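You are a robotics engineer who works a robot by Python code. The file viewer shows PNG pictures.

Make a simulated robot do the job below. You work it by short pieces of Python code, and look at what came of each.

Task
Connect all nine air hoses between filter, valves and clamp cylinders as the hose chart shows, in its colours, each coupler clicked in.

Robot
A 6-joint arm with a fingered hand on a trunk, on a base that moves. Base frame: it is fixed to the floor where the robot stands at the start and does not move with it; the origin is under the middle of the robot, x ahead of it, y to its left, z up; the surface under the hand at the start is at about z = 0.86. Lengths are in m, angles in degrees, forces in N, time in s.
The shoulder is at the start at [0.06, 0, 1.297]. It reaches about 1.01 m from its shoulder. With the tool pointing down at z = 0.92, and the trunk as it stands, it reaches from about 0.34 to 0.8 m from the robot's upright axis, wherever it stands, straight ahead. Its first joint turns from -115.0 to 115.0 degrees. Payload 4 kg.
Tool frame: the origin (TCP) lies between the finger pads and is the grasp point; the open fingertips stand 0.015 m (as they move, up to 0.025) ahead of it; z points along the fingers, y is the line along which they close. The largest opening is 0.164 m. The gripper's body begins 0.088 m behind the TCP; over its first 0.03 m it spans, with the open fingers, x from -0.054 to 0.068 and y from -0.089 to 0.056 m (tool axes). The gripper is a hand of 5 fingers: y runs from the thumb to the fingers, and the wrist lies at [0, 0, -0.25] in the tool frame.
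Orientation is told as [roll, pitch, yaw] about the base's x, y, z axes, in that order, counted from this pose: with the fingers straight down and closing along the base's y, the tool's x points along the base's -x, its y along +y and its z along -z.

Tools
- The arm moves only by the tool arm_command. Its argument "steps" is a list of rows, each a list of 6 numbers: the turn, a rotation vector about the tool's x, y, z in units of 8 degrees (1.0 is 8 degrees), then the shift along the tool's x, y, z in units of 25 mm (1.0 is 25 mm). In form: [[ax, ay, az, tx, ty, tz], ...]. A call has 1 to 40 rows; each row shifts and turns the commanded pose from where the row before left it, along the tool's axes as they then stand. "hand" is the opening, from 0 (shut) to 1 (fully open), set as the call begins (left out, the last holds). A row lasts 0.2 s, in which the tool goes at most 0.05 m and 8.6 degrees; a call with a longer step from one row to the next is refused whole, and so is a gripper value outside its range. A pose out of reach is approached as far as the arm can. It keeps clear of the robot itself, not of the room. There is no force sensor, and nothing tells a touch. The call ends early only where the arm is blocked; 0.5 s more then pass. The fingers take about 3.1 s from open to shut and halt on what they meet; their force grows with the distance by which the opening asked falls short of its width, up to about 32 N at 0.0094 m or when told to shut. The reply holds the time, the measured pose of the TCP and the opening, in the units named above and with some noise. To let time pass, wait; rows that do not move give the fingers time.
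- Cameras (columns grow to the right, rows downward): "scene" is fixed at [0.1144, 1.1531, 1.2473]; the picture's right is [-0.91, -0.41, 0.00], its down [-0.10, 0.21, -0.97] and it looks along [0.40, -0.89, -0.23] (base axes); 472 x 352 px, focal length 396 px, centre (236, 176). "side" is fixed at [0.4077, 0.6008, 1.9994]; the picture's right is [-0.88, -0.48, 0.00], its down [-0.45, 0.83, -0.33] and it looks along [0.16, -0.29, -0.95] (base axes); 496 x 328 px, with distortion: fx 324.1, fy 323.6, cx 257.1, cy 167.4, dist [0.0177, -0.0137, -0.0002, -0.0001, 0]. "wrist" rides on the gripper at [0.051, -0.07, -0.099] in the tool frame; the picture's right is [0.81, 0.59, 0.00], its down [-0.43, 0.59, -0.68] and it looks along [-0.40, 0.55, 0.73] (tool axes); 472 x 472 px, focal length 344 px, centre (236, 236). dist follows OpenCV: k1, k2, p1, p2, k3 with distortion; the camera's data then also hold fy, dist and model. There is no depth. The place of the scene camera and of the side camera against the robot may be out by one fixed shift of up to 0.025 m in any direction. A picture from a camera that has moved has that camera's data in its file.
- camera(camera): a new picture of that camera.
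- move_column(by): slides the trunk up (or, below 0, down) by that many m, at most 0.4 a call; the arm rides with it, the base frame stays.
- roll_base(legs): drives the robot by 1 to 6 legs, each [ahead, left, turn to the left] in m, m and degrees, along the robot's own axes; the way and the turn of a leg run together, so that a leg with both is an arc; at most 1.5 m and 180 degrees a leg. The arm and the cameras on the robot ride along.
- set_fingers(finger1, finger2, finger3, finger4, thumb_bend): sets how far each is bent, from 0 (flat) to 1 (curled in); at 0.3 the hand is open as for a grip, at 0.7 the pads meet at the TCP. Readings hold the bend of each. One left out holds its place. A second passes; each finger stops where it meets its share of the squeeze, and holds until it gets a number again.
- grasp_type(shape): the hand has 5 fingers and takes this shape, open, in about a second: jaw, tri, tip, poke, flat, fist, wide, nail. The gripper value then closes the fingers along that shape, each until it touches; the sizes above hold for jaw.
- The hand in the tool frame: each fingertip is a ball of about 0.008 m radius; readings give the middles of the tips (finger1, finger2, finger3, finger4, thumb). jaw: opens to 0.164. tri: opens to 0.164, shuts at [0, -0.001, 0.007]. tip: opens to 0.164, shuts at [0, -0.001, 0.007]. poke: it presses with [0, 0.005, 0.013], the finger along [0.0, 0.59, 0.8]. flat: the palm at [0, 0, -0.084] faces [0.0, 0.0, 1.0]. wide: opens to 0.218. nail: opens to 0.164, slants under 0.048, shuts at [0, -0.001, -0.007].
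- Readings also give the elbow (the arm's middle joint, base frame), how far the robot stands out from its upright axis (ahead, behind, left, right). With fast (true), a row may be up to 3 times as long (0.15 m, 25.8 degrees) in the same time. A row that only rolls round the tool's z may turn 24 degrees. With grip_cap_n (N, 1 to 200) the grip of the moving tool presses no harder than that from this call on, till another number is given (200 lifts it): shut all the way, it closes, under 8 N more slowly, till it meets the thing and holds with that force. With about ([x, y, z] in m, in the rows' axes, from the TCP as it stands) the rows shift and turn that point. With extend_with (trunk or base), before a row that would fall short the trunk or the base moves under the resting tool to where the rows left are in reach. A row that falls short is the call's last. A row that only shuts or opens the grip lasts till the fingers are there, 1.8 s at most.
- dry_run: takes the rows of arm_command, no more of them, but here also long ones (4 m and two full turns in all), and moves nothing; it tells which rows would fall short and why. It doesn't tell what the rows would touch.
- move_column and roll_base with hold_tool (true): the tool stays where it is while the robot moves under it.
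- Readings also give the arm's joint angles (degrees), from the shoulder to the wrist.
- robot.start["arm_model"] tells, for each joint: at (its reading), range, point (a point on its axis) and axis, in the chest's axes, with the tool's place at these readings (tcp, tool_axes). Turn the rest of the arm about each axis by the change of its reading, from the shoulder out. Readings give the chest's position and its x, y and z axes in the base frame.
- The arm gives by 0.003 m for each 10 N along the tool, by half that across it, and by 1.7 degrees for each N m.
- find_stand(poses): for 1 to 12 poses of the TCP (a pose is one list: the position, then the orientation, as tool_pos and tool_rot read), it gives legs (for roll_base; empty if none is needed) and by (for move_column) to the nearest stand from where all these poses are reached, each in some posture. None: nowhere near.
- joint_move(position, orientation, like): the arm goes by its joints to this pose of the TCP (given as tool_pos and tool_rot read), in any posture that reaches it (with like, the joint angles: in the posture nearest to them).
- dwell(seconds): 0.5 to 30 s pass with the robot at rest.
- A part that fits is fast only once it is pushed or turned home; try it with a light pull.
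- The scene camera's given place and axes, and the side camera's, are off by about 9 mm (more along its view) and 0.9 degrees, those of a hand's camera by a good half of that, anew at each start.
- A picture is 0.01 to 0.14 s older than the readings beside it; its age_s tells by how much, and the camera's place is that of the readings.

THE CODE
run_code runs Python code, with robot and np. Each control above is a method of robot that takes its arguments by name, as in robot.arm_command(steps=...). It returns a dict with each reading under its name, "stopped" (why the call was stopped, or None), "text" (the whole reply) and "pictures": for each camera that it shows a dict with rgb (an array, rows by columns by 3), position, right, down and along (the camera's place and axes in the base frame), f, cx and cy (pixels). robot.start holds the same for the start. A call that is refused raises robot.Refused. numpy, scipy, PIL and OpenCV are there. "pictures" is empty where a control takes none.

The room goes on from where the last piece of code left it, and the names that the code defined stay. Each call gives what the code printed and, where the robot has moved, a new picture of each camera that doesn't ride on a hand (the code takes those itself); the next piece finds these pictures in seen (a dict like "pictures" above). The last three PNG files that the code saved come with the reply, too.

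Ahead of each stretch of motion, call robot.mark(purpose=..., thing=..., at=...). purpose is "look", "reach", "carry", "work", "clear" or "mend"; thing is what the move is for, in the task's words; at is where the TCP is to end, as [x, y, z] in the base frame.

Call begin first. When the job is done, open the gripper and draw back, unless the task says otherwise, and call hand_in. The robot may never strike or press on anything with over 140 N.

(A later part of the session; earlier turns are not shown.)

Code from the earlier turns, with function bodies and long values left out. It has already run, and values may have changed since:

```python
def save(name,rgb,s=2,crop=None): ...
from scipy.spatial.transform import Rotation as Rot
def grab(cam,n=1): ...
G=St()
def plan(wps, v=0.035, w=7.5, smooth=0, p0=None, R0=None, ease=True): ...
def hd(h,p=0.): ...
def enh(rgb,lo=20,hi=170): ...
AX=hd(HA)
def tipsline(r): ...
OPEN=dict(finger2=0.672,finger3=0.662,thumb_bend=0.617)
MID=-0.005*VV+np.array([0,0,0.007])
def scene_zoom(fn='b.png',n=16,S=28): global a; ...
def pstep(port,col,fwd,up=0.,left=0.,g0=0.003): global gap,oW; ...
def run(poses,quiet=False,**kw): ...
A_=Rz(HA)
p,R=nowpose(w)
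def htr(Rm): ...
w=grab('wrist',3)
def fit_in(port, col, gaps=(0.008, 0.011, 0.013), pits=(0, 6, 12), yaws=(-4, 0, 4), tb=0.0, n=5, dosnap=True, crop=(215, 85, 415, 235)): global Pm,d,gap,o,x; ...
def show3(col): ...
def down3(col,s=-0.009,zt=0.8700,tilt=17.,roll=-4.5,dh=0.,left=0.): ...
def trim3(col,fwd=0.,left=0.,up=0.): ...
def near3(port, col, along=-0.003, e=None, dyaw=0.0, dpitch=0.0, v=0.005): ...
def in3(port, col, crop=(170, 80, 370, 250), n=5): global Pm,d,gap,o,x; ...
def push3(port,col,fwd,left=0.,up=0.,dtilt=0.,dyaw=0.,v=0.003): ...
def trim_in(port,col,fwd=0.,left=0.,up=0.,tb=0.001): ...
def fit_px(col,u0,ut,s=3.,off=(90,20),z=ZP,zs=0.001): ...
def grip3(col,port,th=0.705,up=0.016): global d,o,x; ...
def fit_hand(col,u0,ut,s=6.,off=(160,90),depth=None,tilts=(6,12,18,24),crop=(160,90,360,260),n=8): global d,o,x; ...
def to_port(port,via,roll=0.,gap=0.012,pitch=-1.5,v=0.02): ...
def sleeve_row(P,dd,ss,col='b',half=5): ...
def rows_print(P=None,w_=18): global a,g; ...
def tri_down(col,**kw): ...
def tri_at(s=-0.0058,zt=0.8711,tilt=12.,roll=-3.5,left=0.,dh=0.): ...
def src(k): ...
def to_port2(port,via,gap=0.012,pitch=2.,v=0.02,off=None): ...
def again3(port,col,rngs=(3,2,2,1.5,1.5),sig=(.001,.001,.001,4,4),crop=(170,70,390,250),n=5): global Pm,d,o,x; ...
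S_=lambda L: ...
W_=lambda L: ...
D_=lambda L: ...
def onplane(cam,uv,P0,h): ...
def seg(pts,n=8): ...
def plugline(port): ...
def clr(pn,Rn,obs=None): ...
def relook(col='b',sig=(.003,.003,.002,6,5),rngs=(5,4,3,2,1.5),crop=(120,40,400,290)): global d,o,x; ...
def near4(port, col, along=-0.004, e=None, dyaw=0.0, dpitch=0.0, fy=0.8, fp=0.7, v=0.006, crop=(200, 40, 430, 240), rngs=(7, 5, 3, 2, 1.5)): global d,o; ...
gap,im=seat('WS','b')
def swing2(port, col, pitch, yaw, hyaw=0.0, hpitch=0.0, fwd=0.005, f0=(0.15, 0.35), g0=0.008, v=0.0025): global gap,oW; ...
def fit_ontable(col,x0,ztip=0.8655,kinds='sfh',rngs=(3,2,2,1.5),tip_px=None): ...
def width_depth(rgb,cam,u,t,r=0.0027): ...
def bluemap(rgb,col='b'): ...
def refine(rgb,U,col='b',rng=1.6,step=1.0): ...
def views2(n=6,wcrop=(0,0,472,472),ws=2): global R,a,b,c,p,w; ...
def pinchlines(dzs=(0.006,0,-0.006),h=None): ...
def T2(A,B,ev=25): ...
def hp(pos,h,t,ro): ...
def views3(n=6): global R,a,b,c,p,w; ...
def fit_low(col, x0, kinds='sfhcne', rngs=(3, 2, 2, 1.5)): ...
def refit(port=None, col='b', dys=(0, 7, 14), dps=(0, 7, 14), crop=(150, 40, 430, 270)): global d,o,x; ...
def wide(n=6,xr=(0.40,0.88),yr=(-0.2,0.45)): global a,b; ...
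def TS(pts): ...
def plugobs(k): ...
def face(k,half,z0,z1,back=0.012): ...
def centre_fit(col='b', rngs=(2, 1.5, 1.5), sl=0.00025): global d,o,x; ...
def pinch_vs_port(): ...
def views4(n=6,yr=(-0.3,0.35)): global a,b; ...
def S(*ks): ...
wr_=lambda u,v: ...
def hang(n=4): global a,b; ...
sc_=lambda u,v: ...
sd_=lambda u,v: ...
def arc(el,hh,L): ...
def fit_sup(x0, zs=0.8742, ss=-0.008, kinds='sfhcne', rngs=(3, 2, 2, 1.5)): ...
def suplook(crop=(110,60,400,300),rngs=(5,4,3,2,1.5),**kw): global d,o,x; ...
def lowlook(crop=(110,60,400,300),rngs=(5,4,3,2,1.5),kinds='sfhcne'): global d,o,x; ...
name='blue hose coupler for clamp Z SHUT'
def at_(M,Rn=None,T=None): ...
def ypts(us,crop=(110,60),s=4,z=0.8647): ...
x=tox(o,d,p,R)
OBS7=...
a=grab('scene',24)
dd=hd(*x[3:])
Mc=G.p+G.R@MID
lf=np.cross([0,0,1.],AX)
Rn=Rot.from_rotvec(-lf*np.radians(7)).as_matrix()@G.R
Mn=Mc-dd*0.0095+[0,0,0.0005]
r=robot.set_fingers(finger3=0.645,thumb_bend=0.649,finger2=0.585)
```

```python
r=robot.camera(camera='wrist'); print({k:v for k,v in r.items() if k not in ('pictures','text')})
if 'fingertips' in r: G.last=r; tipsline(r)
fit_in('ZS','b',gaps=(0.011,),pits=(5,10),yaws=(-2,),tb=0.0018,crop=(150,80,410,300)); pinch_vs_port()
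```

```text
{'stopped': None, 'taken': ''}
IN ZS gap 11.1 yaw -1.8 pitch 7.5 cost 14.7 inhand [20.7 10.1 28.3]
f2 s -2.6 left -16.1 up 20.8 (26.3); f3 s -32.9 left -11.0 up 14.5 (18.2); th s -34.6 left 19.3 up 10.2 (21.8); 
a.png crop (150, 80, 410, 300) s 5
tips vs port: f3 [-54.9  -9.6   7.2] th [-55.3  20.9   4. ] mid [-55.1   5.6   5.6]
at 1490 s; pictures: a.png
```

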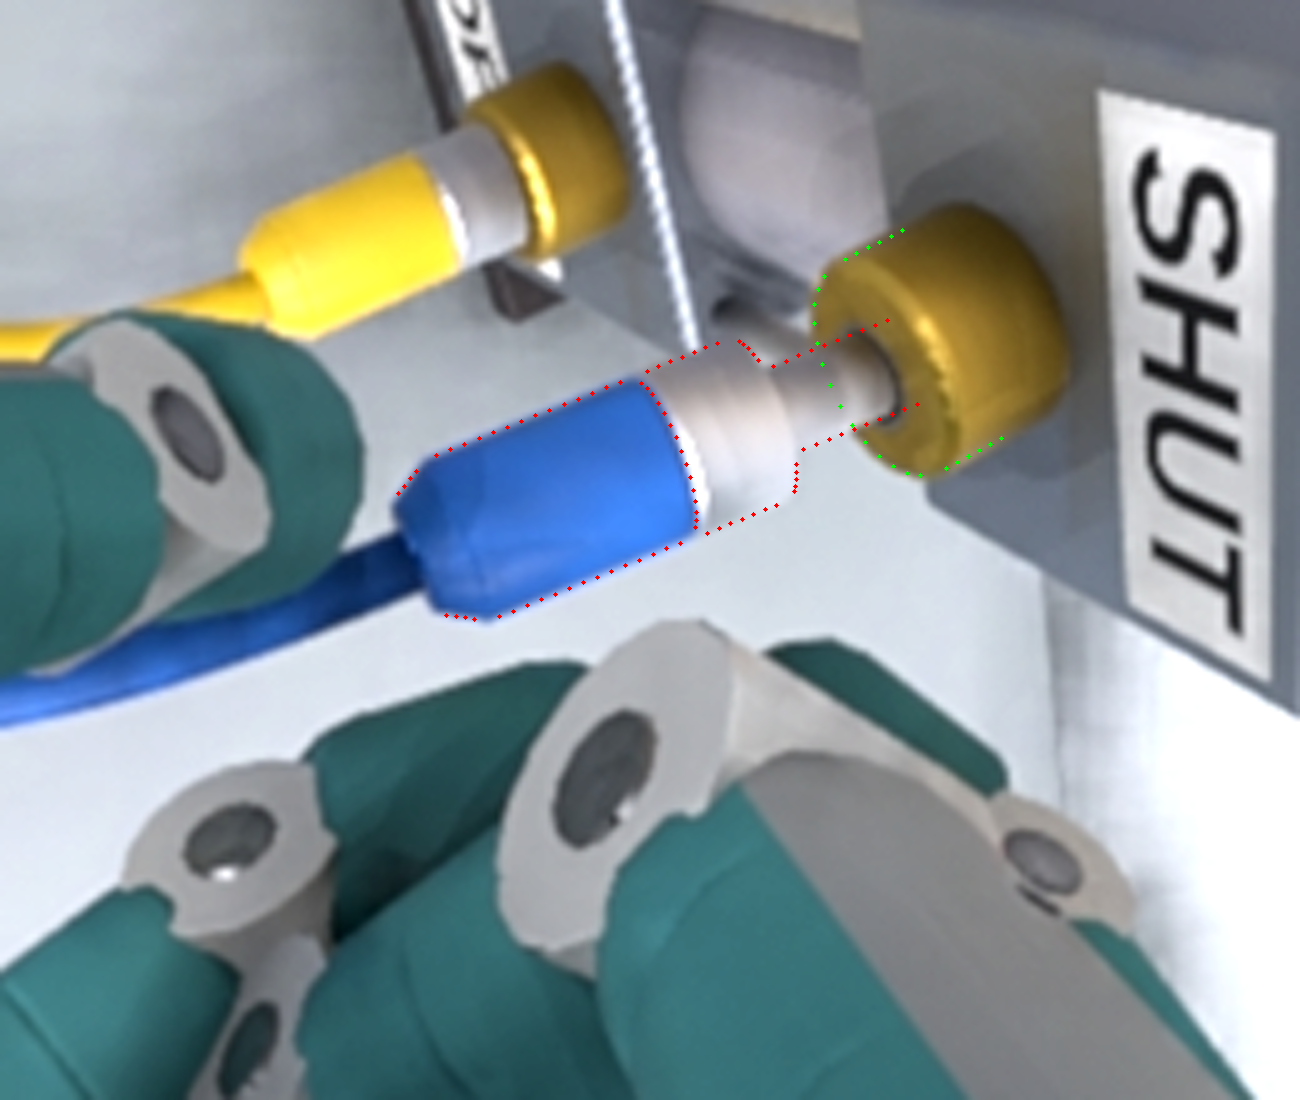

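```python
def midrel():
    dd=hd(*x[3:]); lf=np.cross([0,0,1.],hd(x[3])); up=np.cross(dd,lf); B_=np.stack([dd,lf,up],1)
    return B_,B_.T@(p+R@MID-x[:3])
B_,m_=midrel(); print((m_*1e3).round(1))
mv=B_@(np.array([-0.032,0.0026,0.0003])-m_); print((mv*1e3).round(1))
r=run(plan([(G.p+mv,G.R)],v=0.004,smooth=0.5),grip_cap_n=200); tipsline(r)
fit_in('ZS','b',gaps=(0.011,),pits=(5,10),yaws=(-2,),tb=0.0018,crop=(150,80,410,300)); pinch_vs_port(); print((midrel()[1]*1e3).round(1)); z_=scene_zoom()
```

```text
[-31.4   1.   12.3]
[  0.9   1.6 -12. ]
t 1491.1 stopped None pos [0.7645, 0.0476, 0.9848] err mm [ 0.5 -2.7  0.3] deg [ 0.7 -0.   0. ] q [3.3, 41.2, 0.0, 78.4, 10.5, 35.9, 54.7]
t 1491.1 bend [1.0, 0.58, 0.64, 0.84, 0.64] f2 [18.7 26.2  7.5] f3 [-11.9  16.3   6.1] th [ -0.5 -20.4   6.7] f3-th 38.4
IN ZS gap 10.8 yaw -1.4 pitch 7.4 cost 31.1 inhand [24.6 12.2 16.7]
f2 s -3.2 left -15.3 up 8.4 (17.5); f3 s -34.2 left -17.0 up -0.2 (17.0); th s -36.5 left 21.4 up -1.0 (21.4); 
a.png crop (150, 80, 410, 300) s 5
tips vs port: f3 [-54.  -15.4  -8.1] th [-55.5  23.   -7.6] mid [-54.8   3.8  -7.9]
[-31.9   2.5  -0. ]
at 1491 s; pictures: scene, side, a.png, b.png
```

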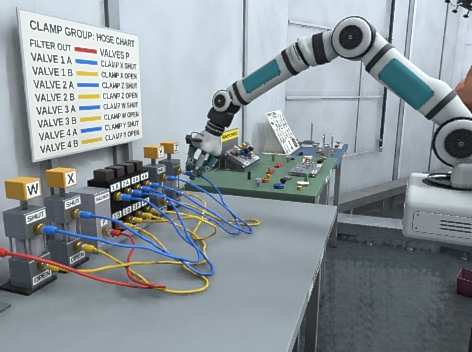

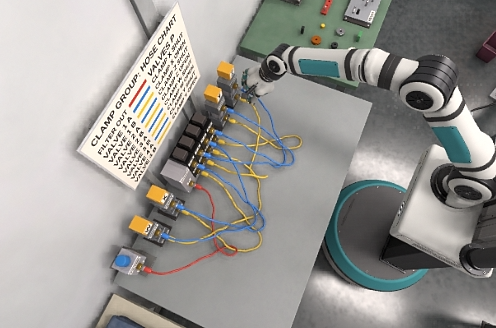

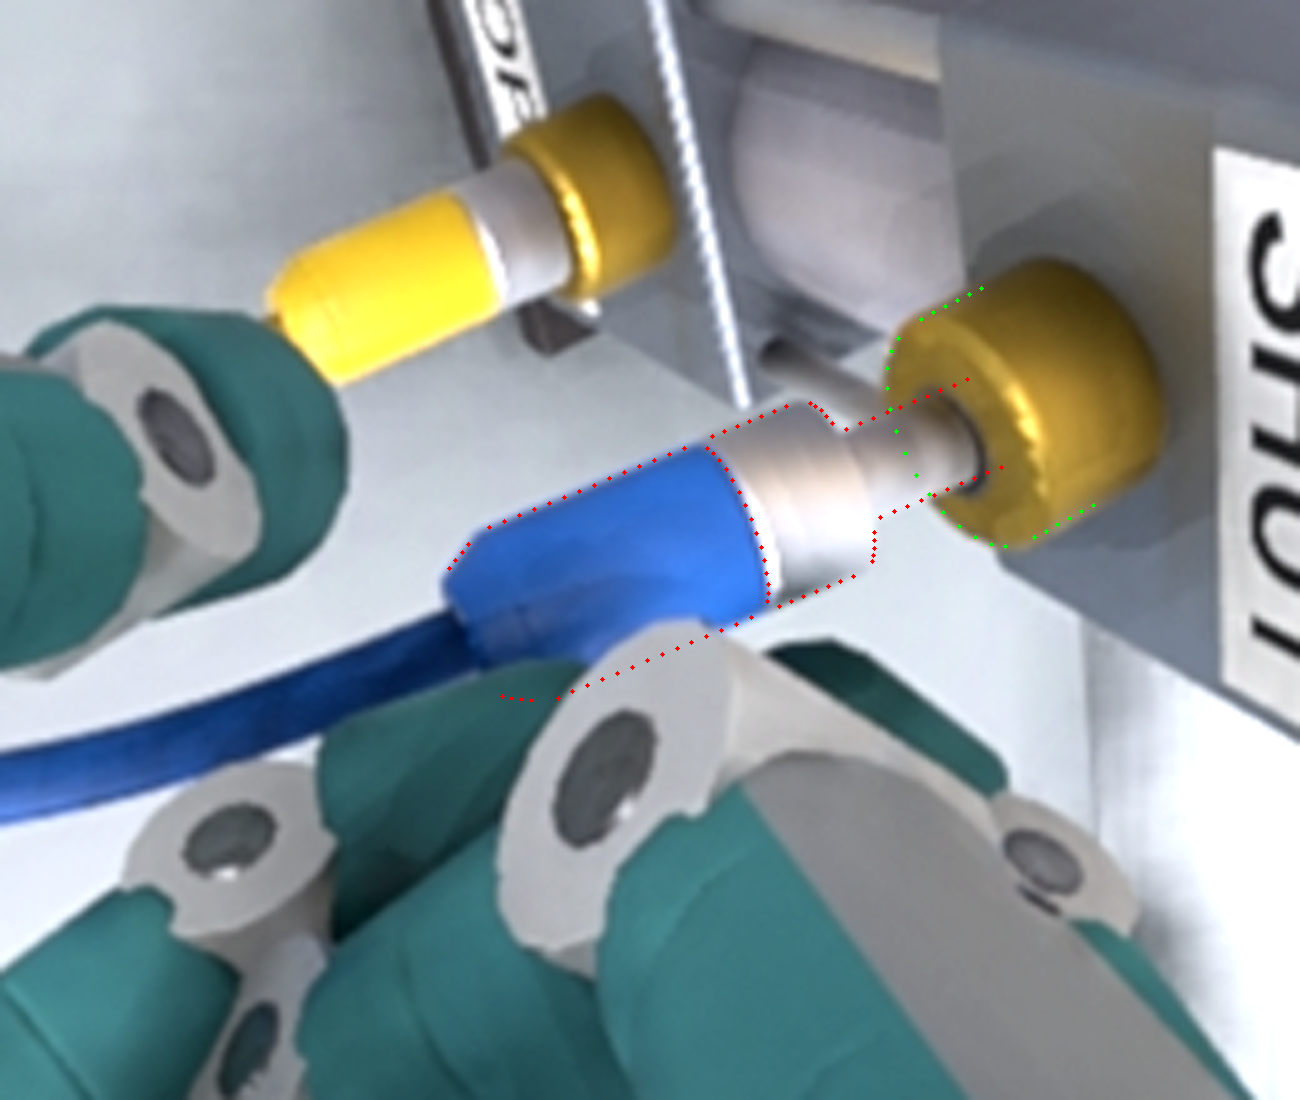

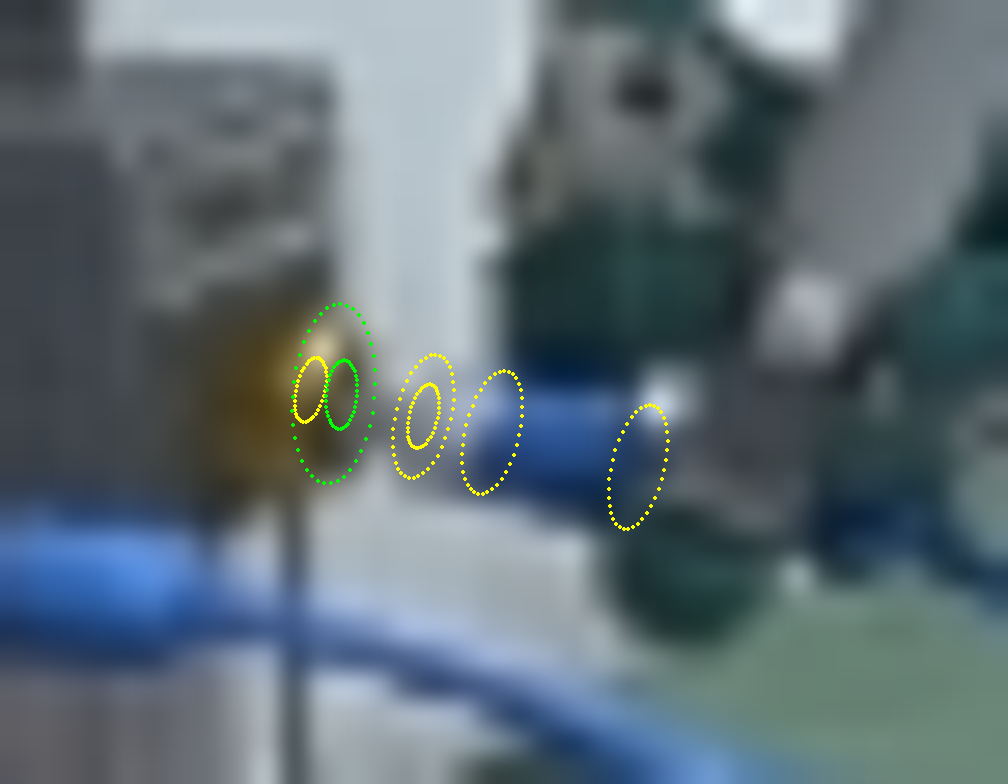

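```python
robot.mark(purpose='work',thing=name,at=[float(v) for v in G.p+AX*0.016+[0,0,0.007]])
r=robot.set_fingers(finger3=0.712,thumb_bend=0.704); G.last=r; tipsline(r)
fit_in('ZS','b',gaps=(0.011,),pits=(5,10),yaws=(-2,2),tb=0.0018,crop=(150,80,410,300)); pinch_vs_port(); print((midrel()[1]*1e3).round(1)); z_=scene_zoom()
```

```text
t 1492.0 bend [1.0, 0.58, 0.69, 0.84, 0.7] f2 [18.7 26.2  7.5] f3 [-6.   6.3  7. ] th [ -0.3 -11.4   8.4] f3-th 18.6
IN ZS gap 10.2 yaw -0.4 pitch 10.2 cost 35.7 inhand [24.4 12.5 18.5]
f2 s -3.6 left -14.9 up 10.3 (18.1); f3 s -32.6 left -4.5 up 2.9 (5.4); th s -32.9 left 14.0 up 1.5 (14.1); 
a.png crop (150, 80, 410, 300) s 5
tips vs port: f3 [-51.9  -4.2  -6.8] th [-51.9  14.5  -7.5] mid [-51.9   5.1  -7.2]
[-32.3   3.3   3.2]
at 1492 s; pictures: scene, side, a.png, b.png
```

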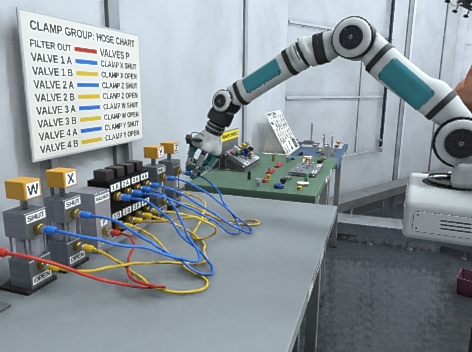

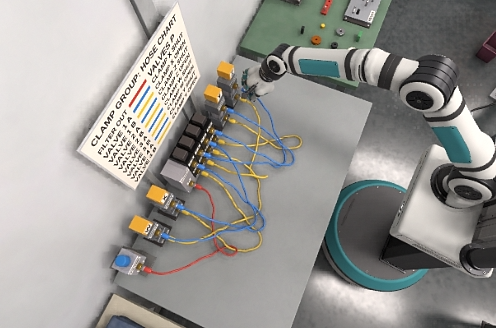

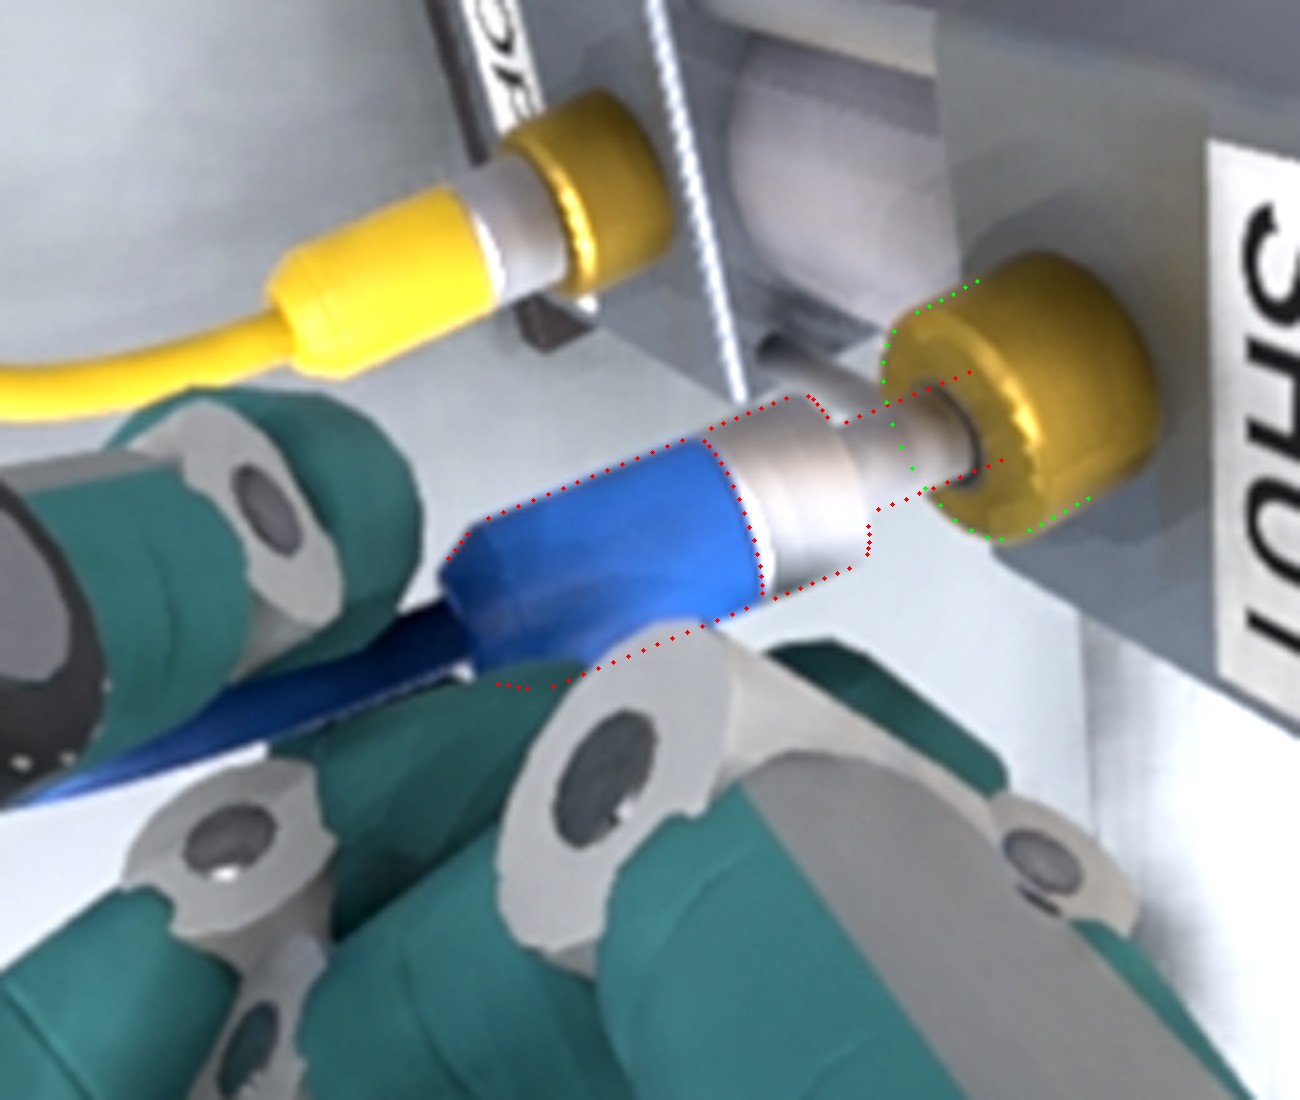

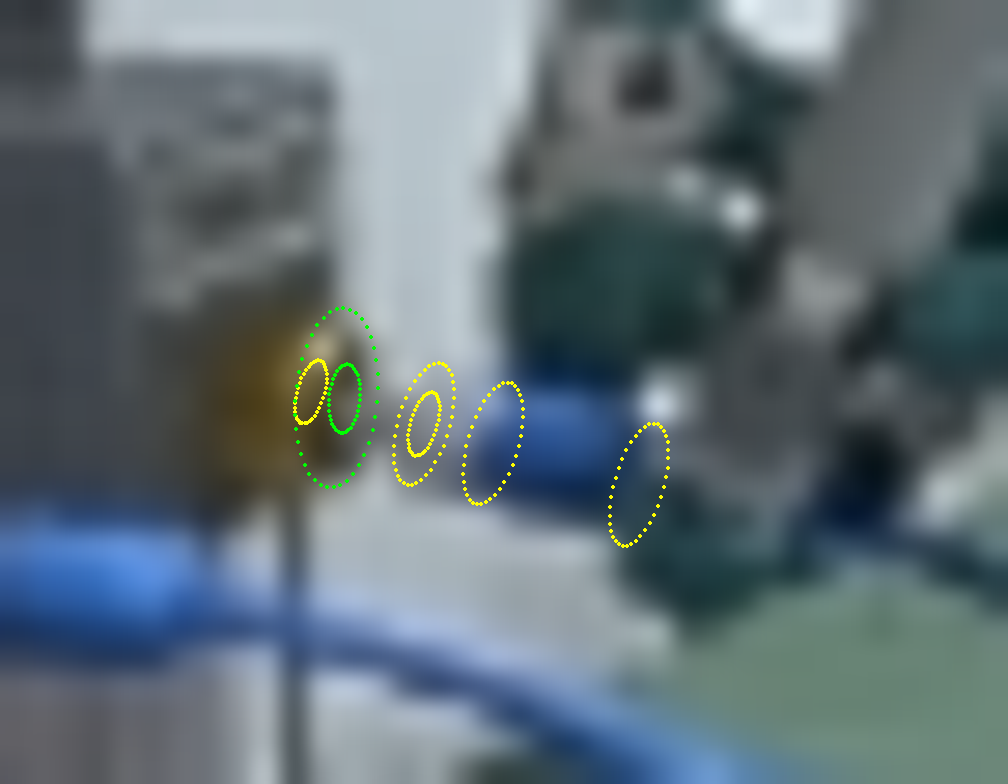

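```python
swing2('ZS','b',pitch=7.2,yaw=-2.4,hyaw=-1,hpitch=-3,fwd=0.004,f0=(0.15,0.4),g0=0.009); pinch_vs_port()
fit_in('ZS','b',gaps=(gap,),pits=(-3,3),yaws=(0,),tb=0.0018,dosnap=False,crop=(170,100,400,260)); z_=scene_zoom('c.png')
```

```text
t 1493.3 stopped None pos [0.7667, 0.0463, 0.9902] err mm [-1.4 -2.2 -0.9] deg [ 0.6 -0.4  0.1] q [3.2, 42.5, 0.0, 74.5, 8.2, 40.9, 57.8]
t 1493.3 bend [1.0, 0.58, 0.7, 0.84, 0.7] f2 [18.7 26.2  7.5] f3 [-5.7  6.2  5.9] th [ -0.3 -11.4   8.4] f3-th 18.6
SEAT ZS collar gap 11.2 mm yaw -0.4 pitch 1.1 sock in tool [40.  15.8 25.7] plug in tool [22.9  8.9 17.2] n 54
f2 s -2.0 left -17.8 up 9.5 (20.1); f3 s -30.1 left -6.9 up -0.0 (6.9); th s -29.9 left 11.5 up -2.4 (11.8); 
lag 1.6 hand [ 6.3 23.   1.9]
tips vs port: f3 [-50.4  -5.8  -0.1] th [-50.   12.7  -1.9] mid [-50.2   3.5  -1. ]
IN ZS gap 10.6 yaw 0.2 pitch 1.9 cost 27.2 inhand [22.9  9.7 18.4]
f2 s -2.7 left -17.0 up 10.5 (20.0); f3 s -30.9 left -5.8 up 1.5 (6.0); th s -30.4 left 12.6 up -1.0 (12.6); 
a.png crop (170, 100, 400, 260) s 5
at 1493 s; pictures: scene, side, b.png, a.png, c.png
```

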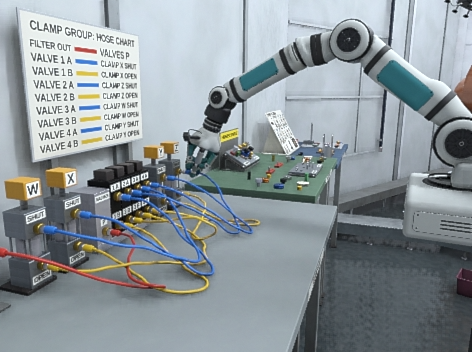

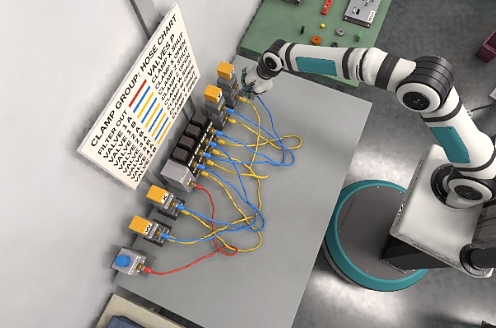

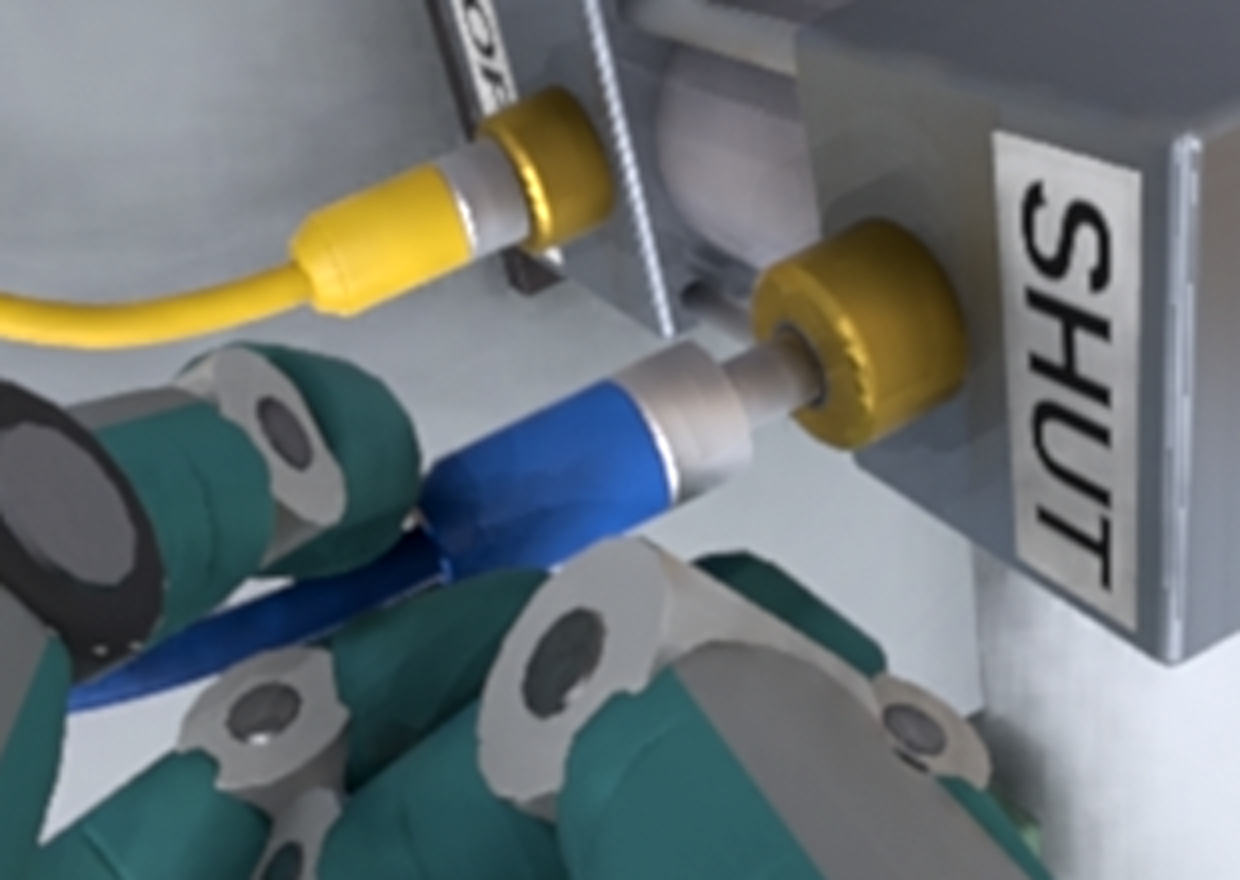

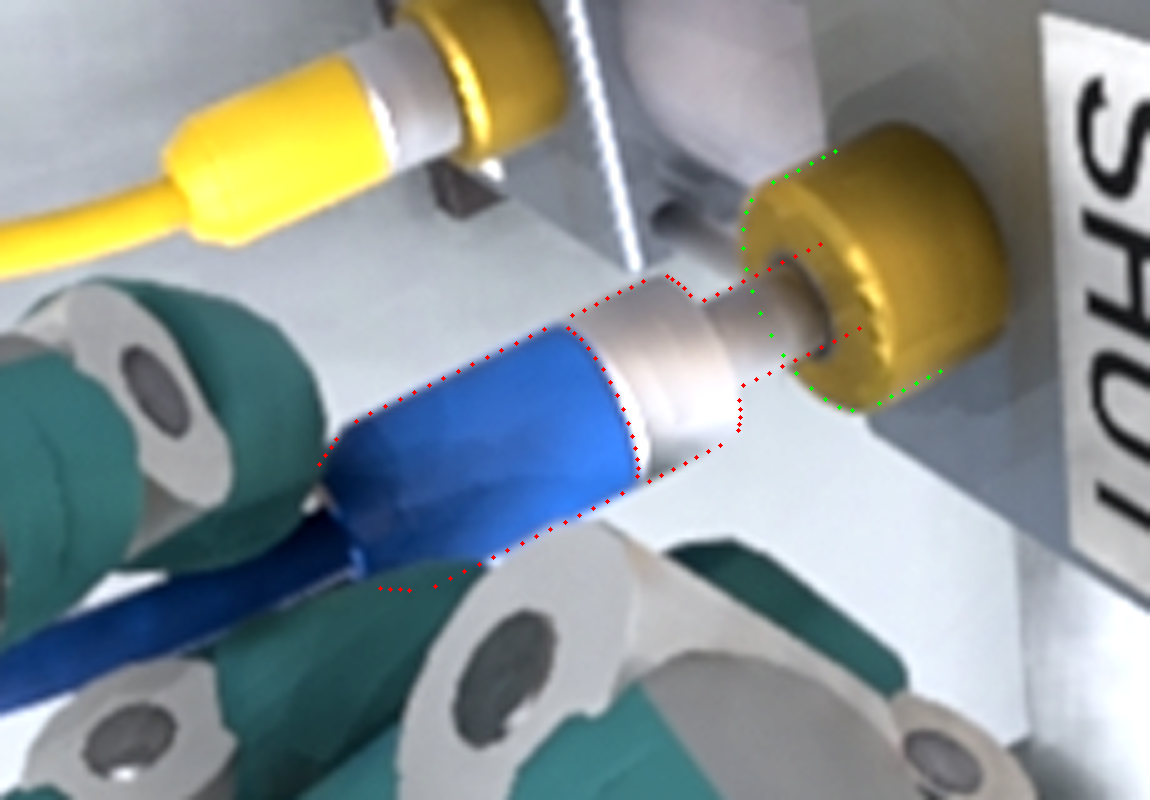

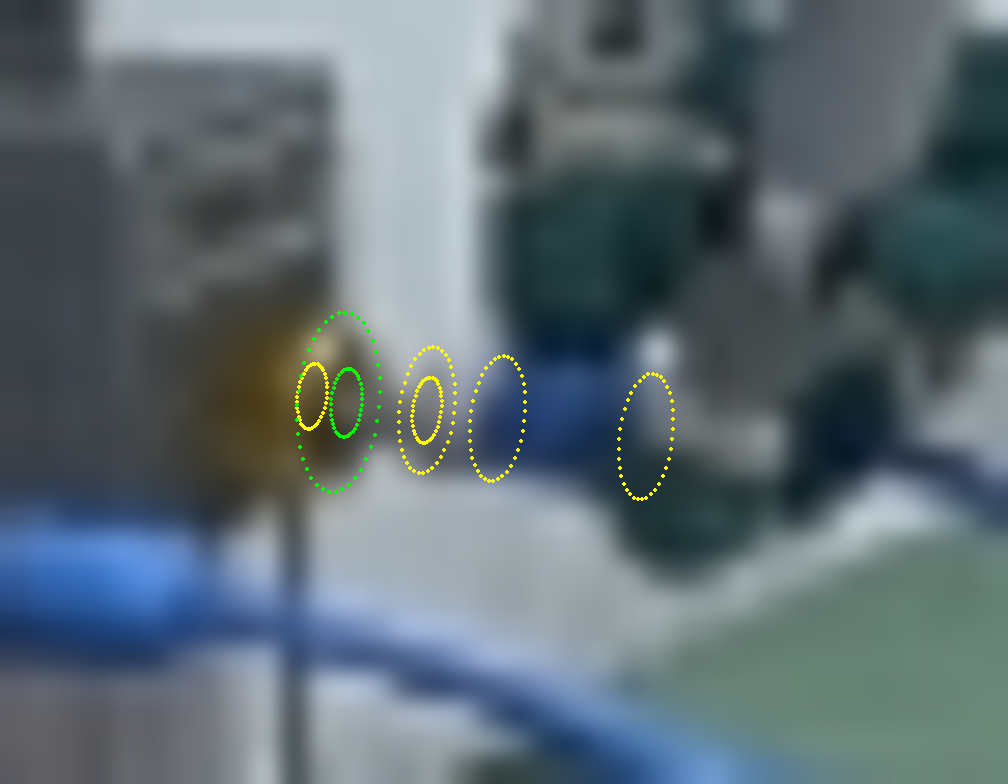

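```python
pstep('ZS','b',0.006,up=0.0006,left=-0.0004,g0=0.007); pinch_vs_port(); print(htr(R),clr(p,R,OBS7))
fit_in('ZS','b',gaps=(gap,),pits=(-3,3),yaws=(0,),tb=0.0018,dosnap=False,crop=(170,100,400,260))
```

```text
t 1494.3 stopped None pos [0.7711, 0.0468, 0.9903] err mm [-3.  -1.9 -1.4] deg [ 0.2 -0.   0.2] q [2.9, 43.7, 0.0, 72.4, 7.2, 42.0, 58.6]
t 1494.3 bend [1.0, 0.58, 0.7, 0.84, 0.7] f2 [18.7 26.2  7.5] f3 [-6.3  7.1  6.3] th [ 0.9 -9.8  7.4] f3-th 18.4
SEAT ZS collar gap 5.3 mm yaw 5.9 pitch -2.3 sock in tool [35.1 15.4 22. ] plug in tool [22.4 10.5 17.5] n 27
f2 s -4.4 left -15.7 up 9.6 (18.4); f3 s -30.8 left -3.0 up -1.8 (3.5); th s -27.3 left 15.1 up -2.2 (15.2); 
lag 3.1
tips vs port: f3 [-44.7  -5.6  -1.7] th [-43.1  12.7  -1.6] mid [-43.9   3.5  -1.7]
[ 6.47036976 22.507431    1.4856621 ] {'YSplug': (55, 'th'), 'YShose': (49, 'th'), 'Yface': (53, 'f1'), 'Zface': (18, 'f2'), 'ZO': (58, 'f3'), 'YC': (62, 'f3')}
IN ZS gap 4.1 yaw 6.4 pitch 3.5 cost 54.8 inhand [23.1 12.7 16.3]
f2 s -4.3 left -13.8 up 8.3 (16.1); f3 s -31.6 left -0.7 up -0.3 (0.7); th s -27.9 left 17.3 up -0.8 (17.4); 
a.png crop (170, 100, 400, 260) s 5
at 1495 s; pictures: scene, side, b.png, a.png
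```

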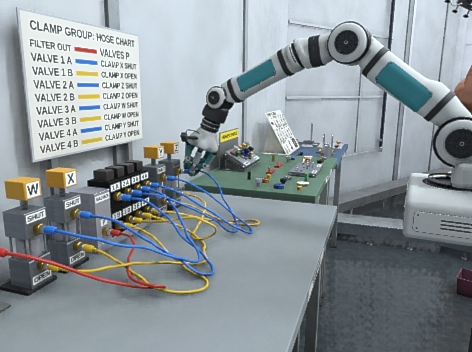

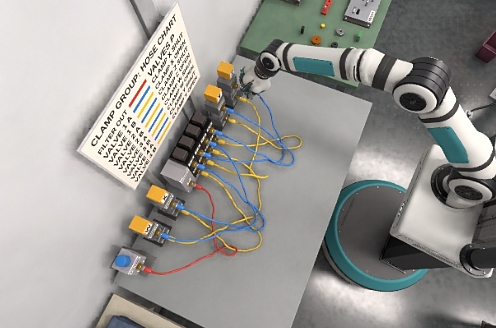

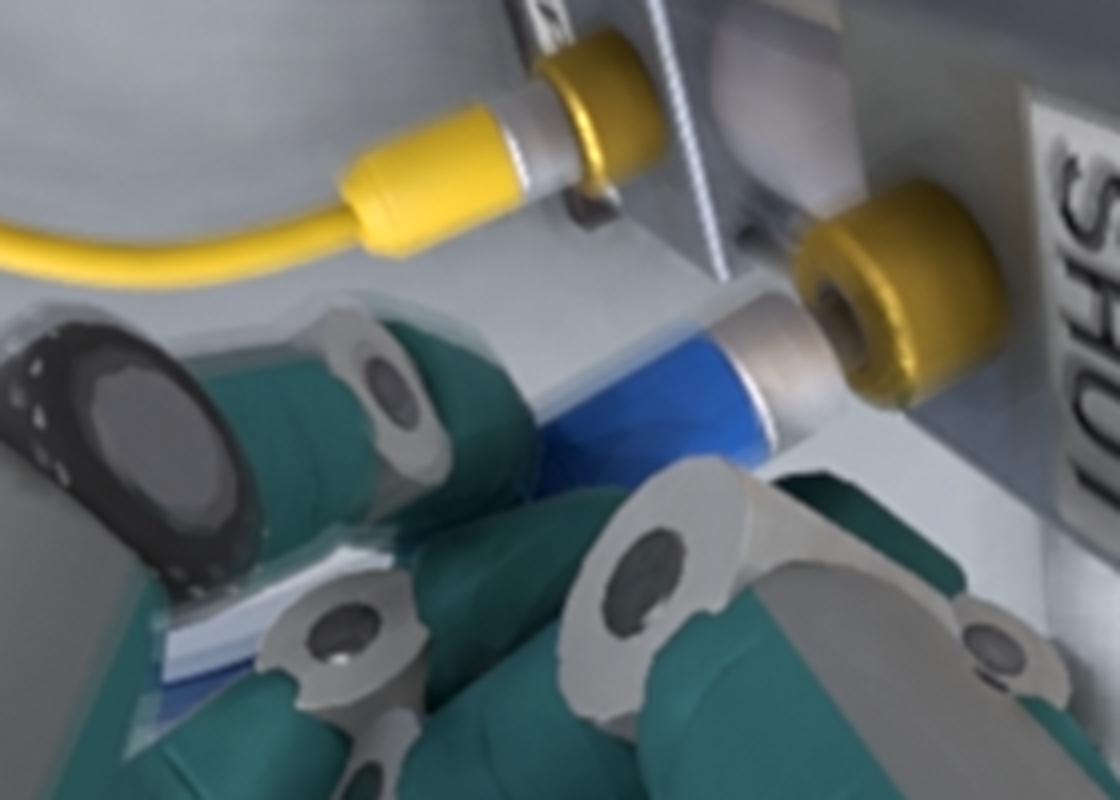

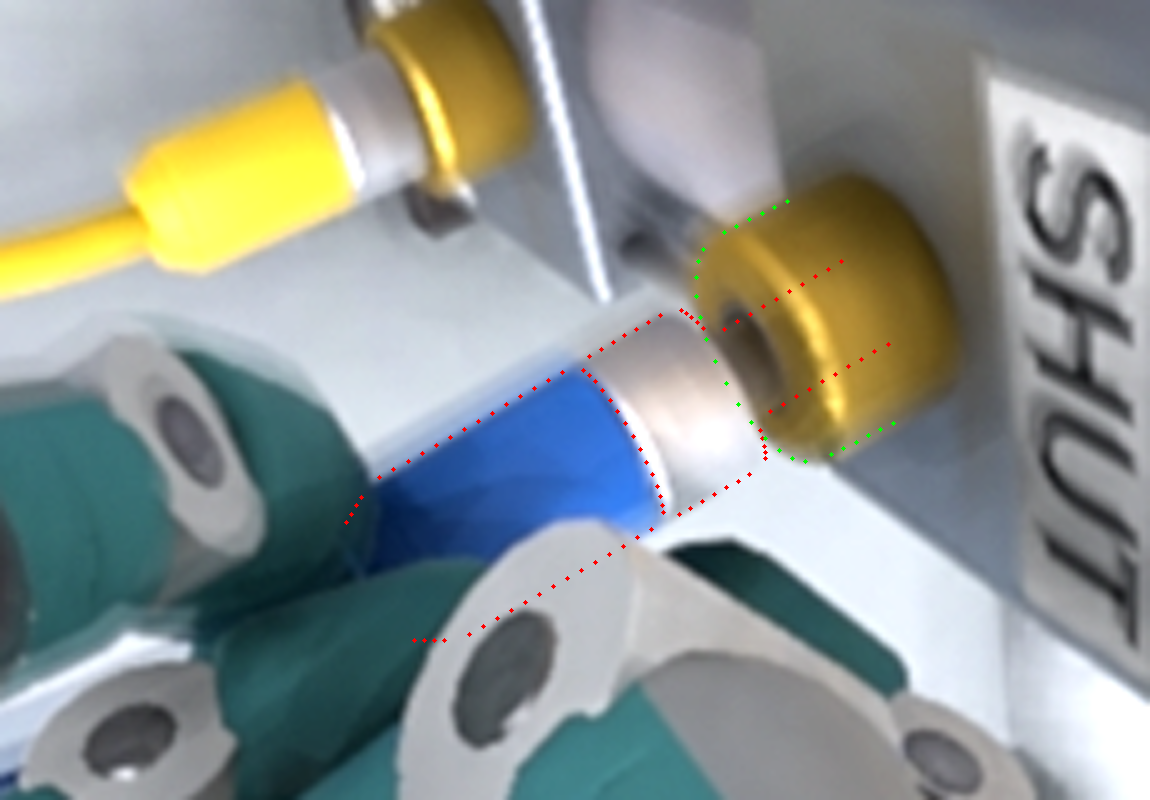

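```python
fit_in('ZS','b',gaps=(0.003,0.006),pits=(-4,3),yaws=(3,9),tb=0.0018,crop=(150,100,400,280)); pinch_vs_port(); z_=scene_zoom('c.png'); print('lag',((G.p-p)@A_*1e3).round(1),htr(R))
save('b.png',enh(w['rgb'],5,220),2.5)
print(np.abs(grab('wrist',1)['rgb'].astype(float)-w['rgb']).mean())
```

```text
IN ZS gap 5.2 yaw 3.8 pitch -1.8 cost 40.9 inhand [22.7 12.4 15.6]
f2 s -3.6 left -14.2 up 7.6 (16.1); f3 s -30.6 left -2.5 up -3.6 (4.4); th s -27.8 left 15.7 up -3.9 (16.2); 
a.png crop (150, 100, 400, 280) s 5
tips vs port: f3 [-44.7  -5.5  -1.8] th [-43.1  12.9  -1.7] mid [-43.9   3.7  -1.7]
lag [2.6 0.8 1.8] [ 6.48131475 22.50001971  1.49268311]
2.1982488269654312
at 1495 s; pictures: a.png, c.png, b.png
```

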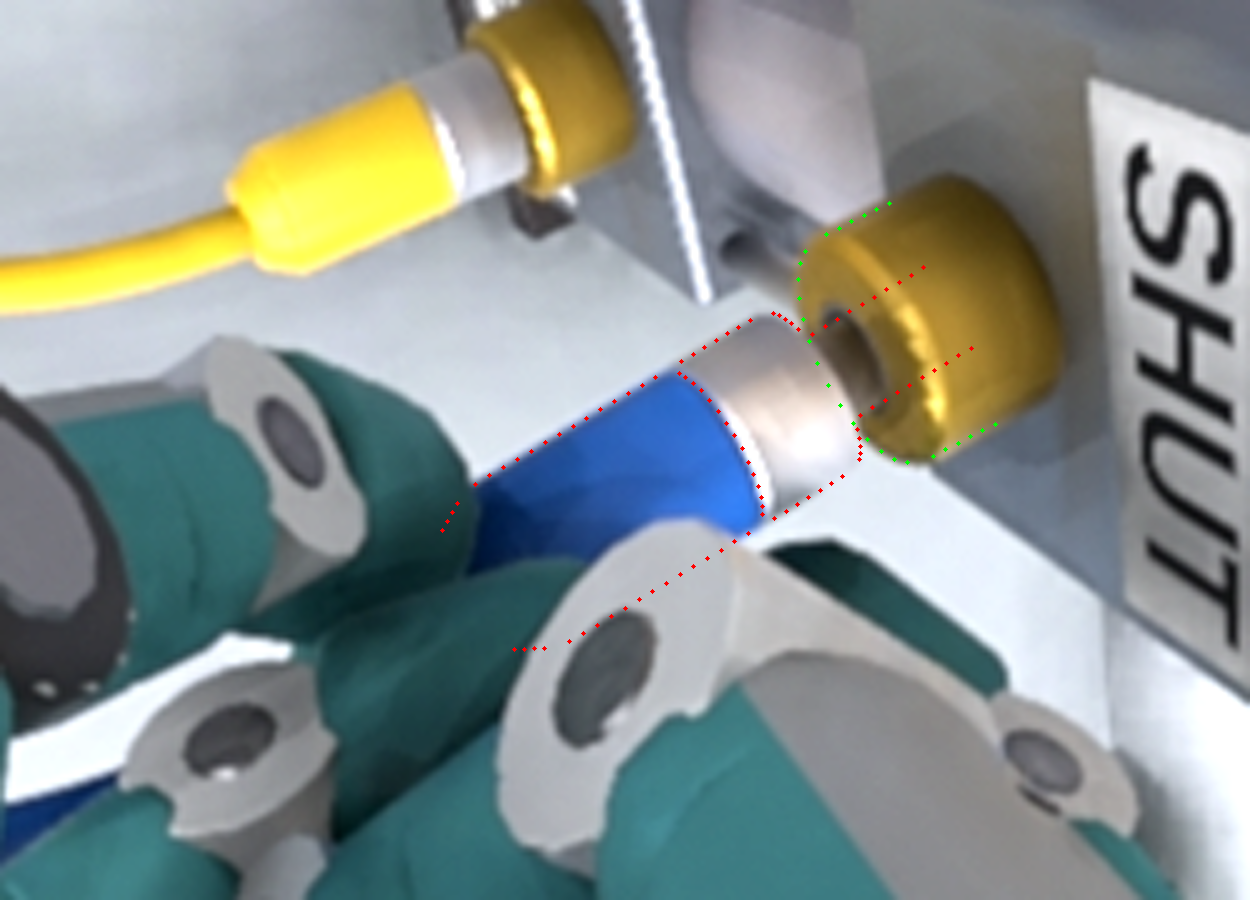

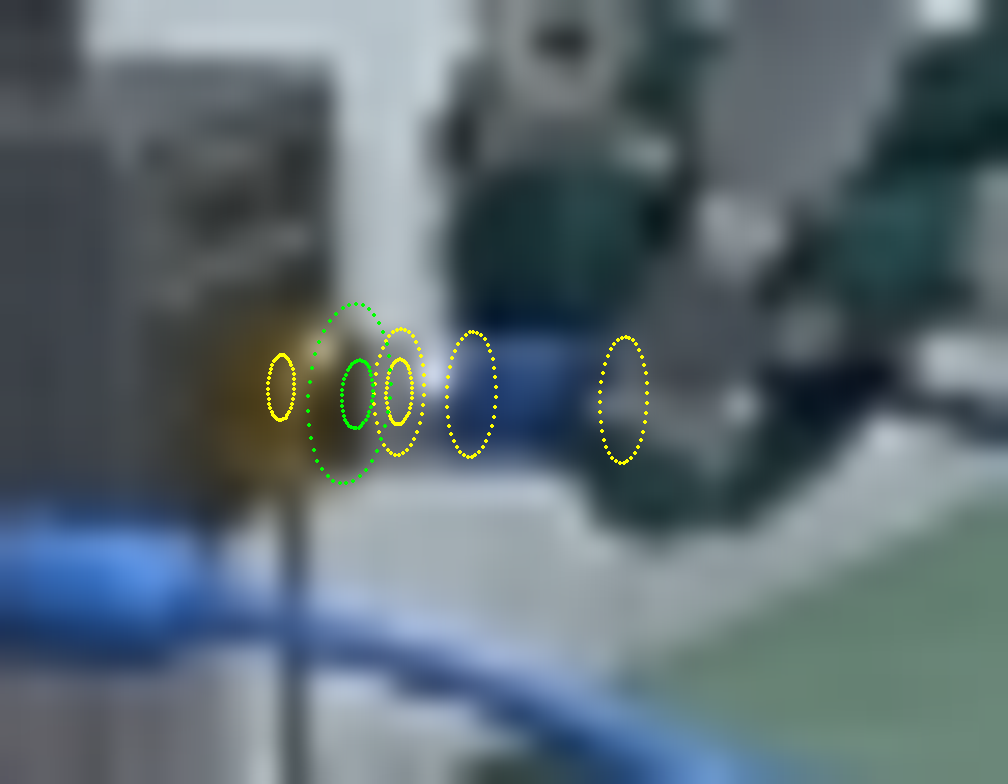

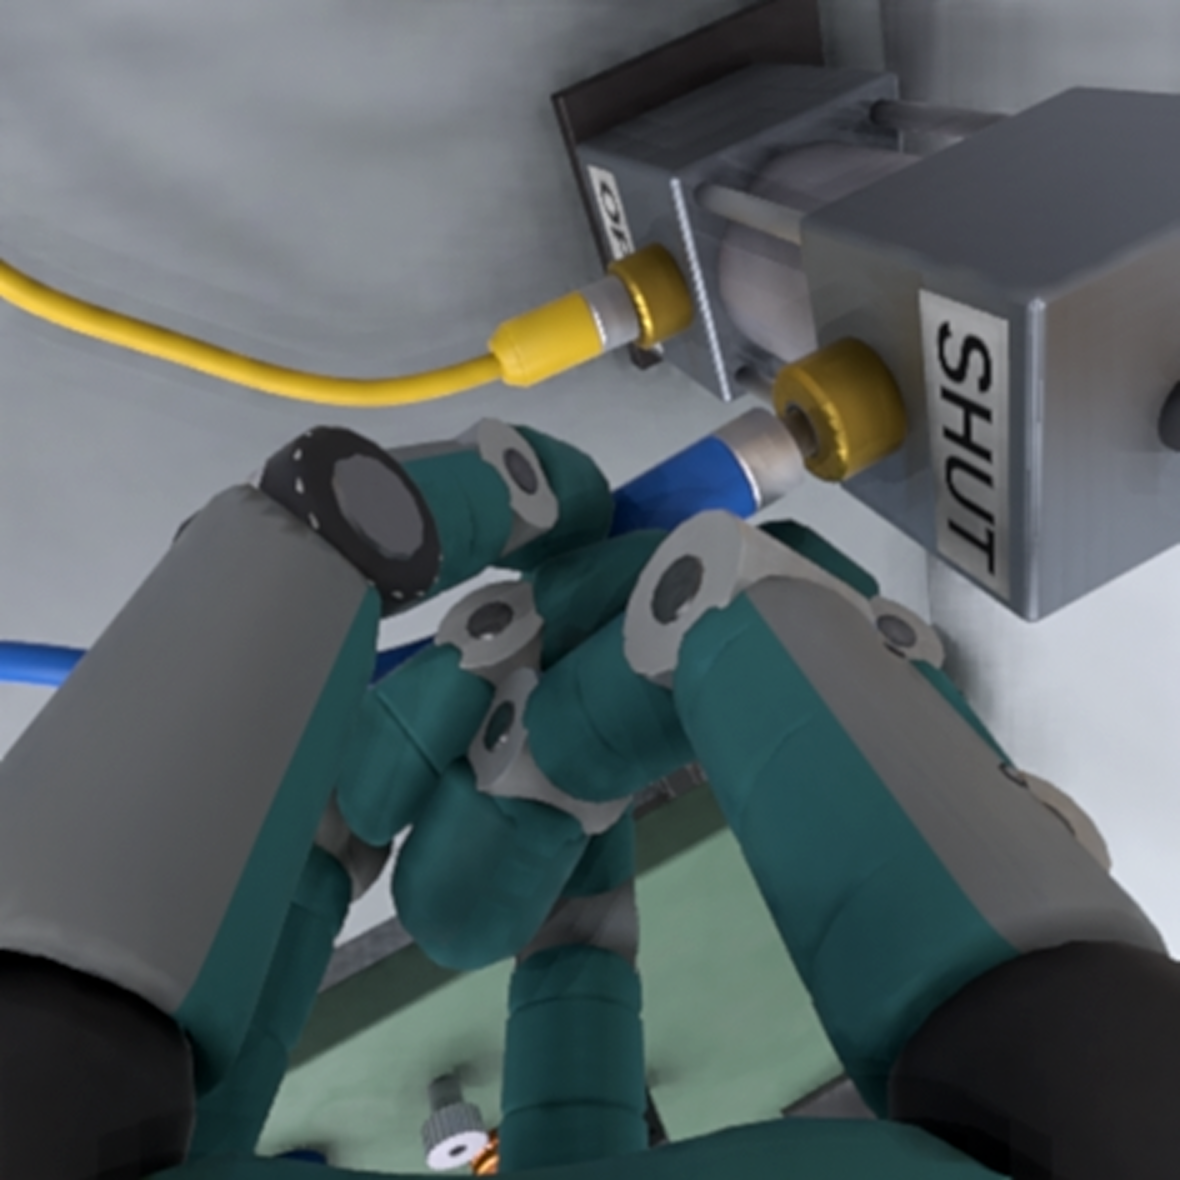

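```python
pstep('ZS','b',0.004,up=-0.0006,left=0.003,g0=0.003); pinch_vs_port()
fit_in('ZS','b',gaps=(0.001,0.004),pits=(-3,3),yaws=(0,4),tb=0.0018,crop=(150,100,400,280)); print('lag',((G.p-p)@A_*1e3).round(1),htr(R))
```

```text
t 1495.6 stopped None pos [0.7749, 0.0495, 0.9886] err mm [-2.9 -2.6 -2.5] deg [0.2 0.3 0.1] q [2.8, 44.4, 0.0, 71.5, 7.1, 42.5, 59.0]
t 1495.6 bend [1.0, 0.58, 0.71, 0.84, 0.7] f2 [18.7 26.2  7.5] f3 [-4.5  4.9  5.6] th [ 0.1 -5.9  3.1] f3-th 12.0
SEAT ZS collar gap 4.7 mm yaw 3.8 pitch -0.1 sock in tool [34.3 17.8 19. ] plug in tool [21.7 15.3 13.6] n 34
f2 s -2.4 left -11.2 up 5.8 (12.7); f3 s -29.0 left 3.2 up -3.3 (4.6); th s -28.4 left 14.9 up -0.6 (14.9); 
lag 3.1
tips vs port: f3 [-42.9  -0.2  -3. ] th [-43.1  11.4   0. ] mid [-43.    5.6  -1.5]
IN ZS gap 5.4 yaw 3.3 pitch -3.4 cost 51.4 inhand [22.2 14.6 11.6]
f2 s -2.1 left -12.1 up 3.8 (12.6); f3 s -28.2 left 2.1 up -6.9 (7.2); th s -27.8 left 13.8 up -4.2 (14.4); 
a.png crop (150, 100, 400, 280) s 5
lag [4.4 1.1 3.3] [ 6.35313792 22.13295991  1.63900116]
at 1496 s; pictures: scene, side, b.png, a.png
```

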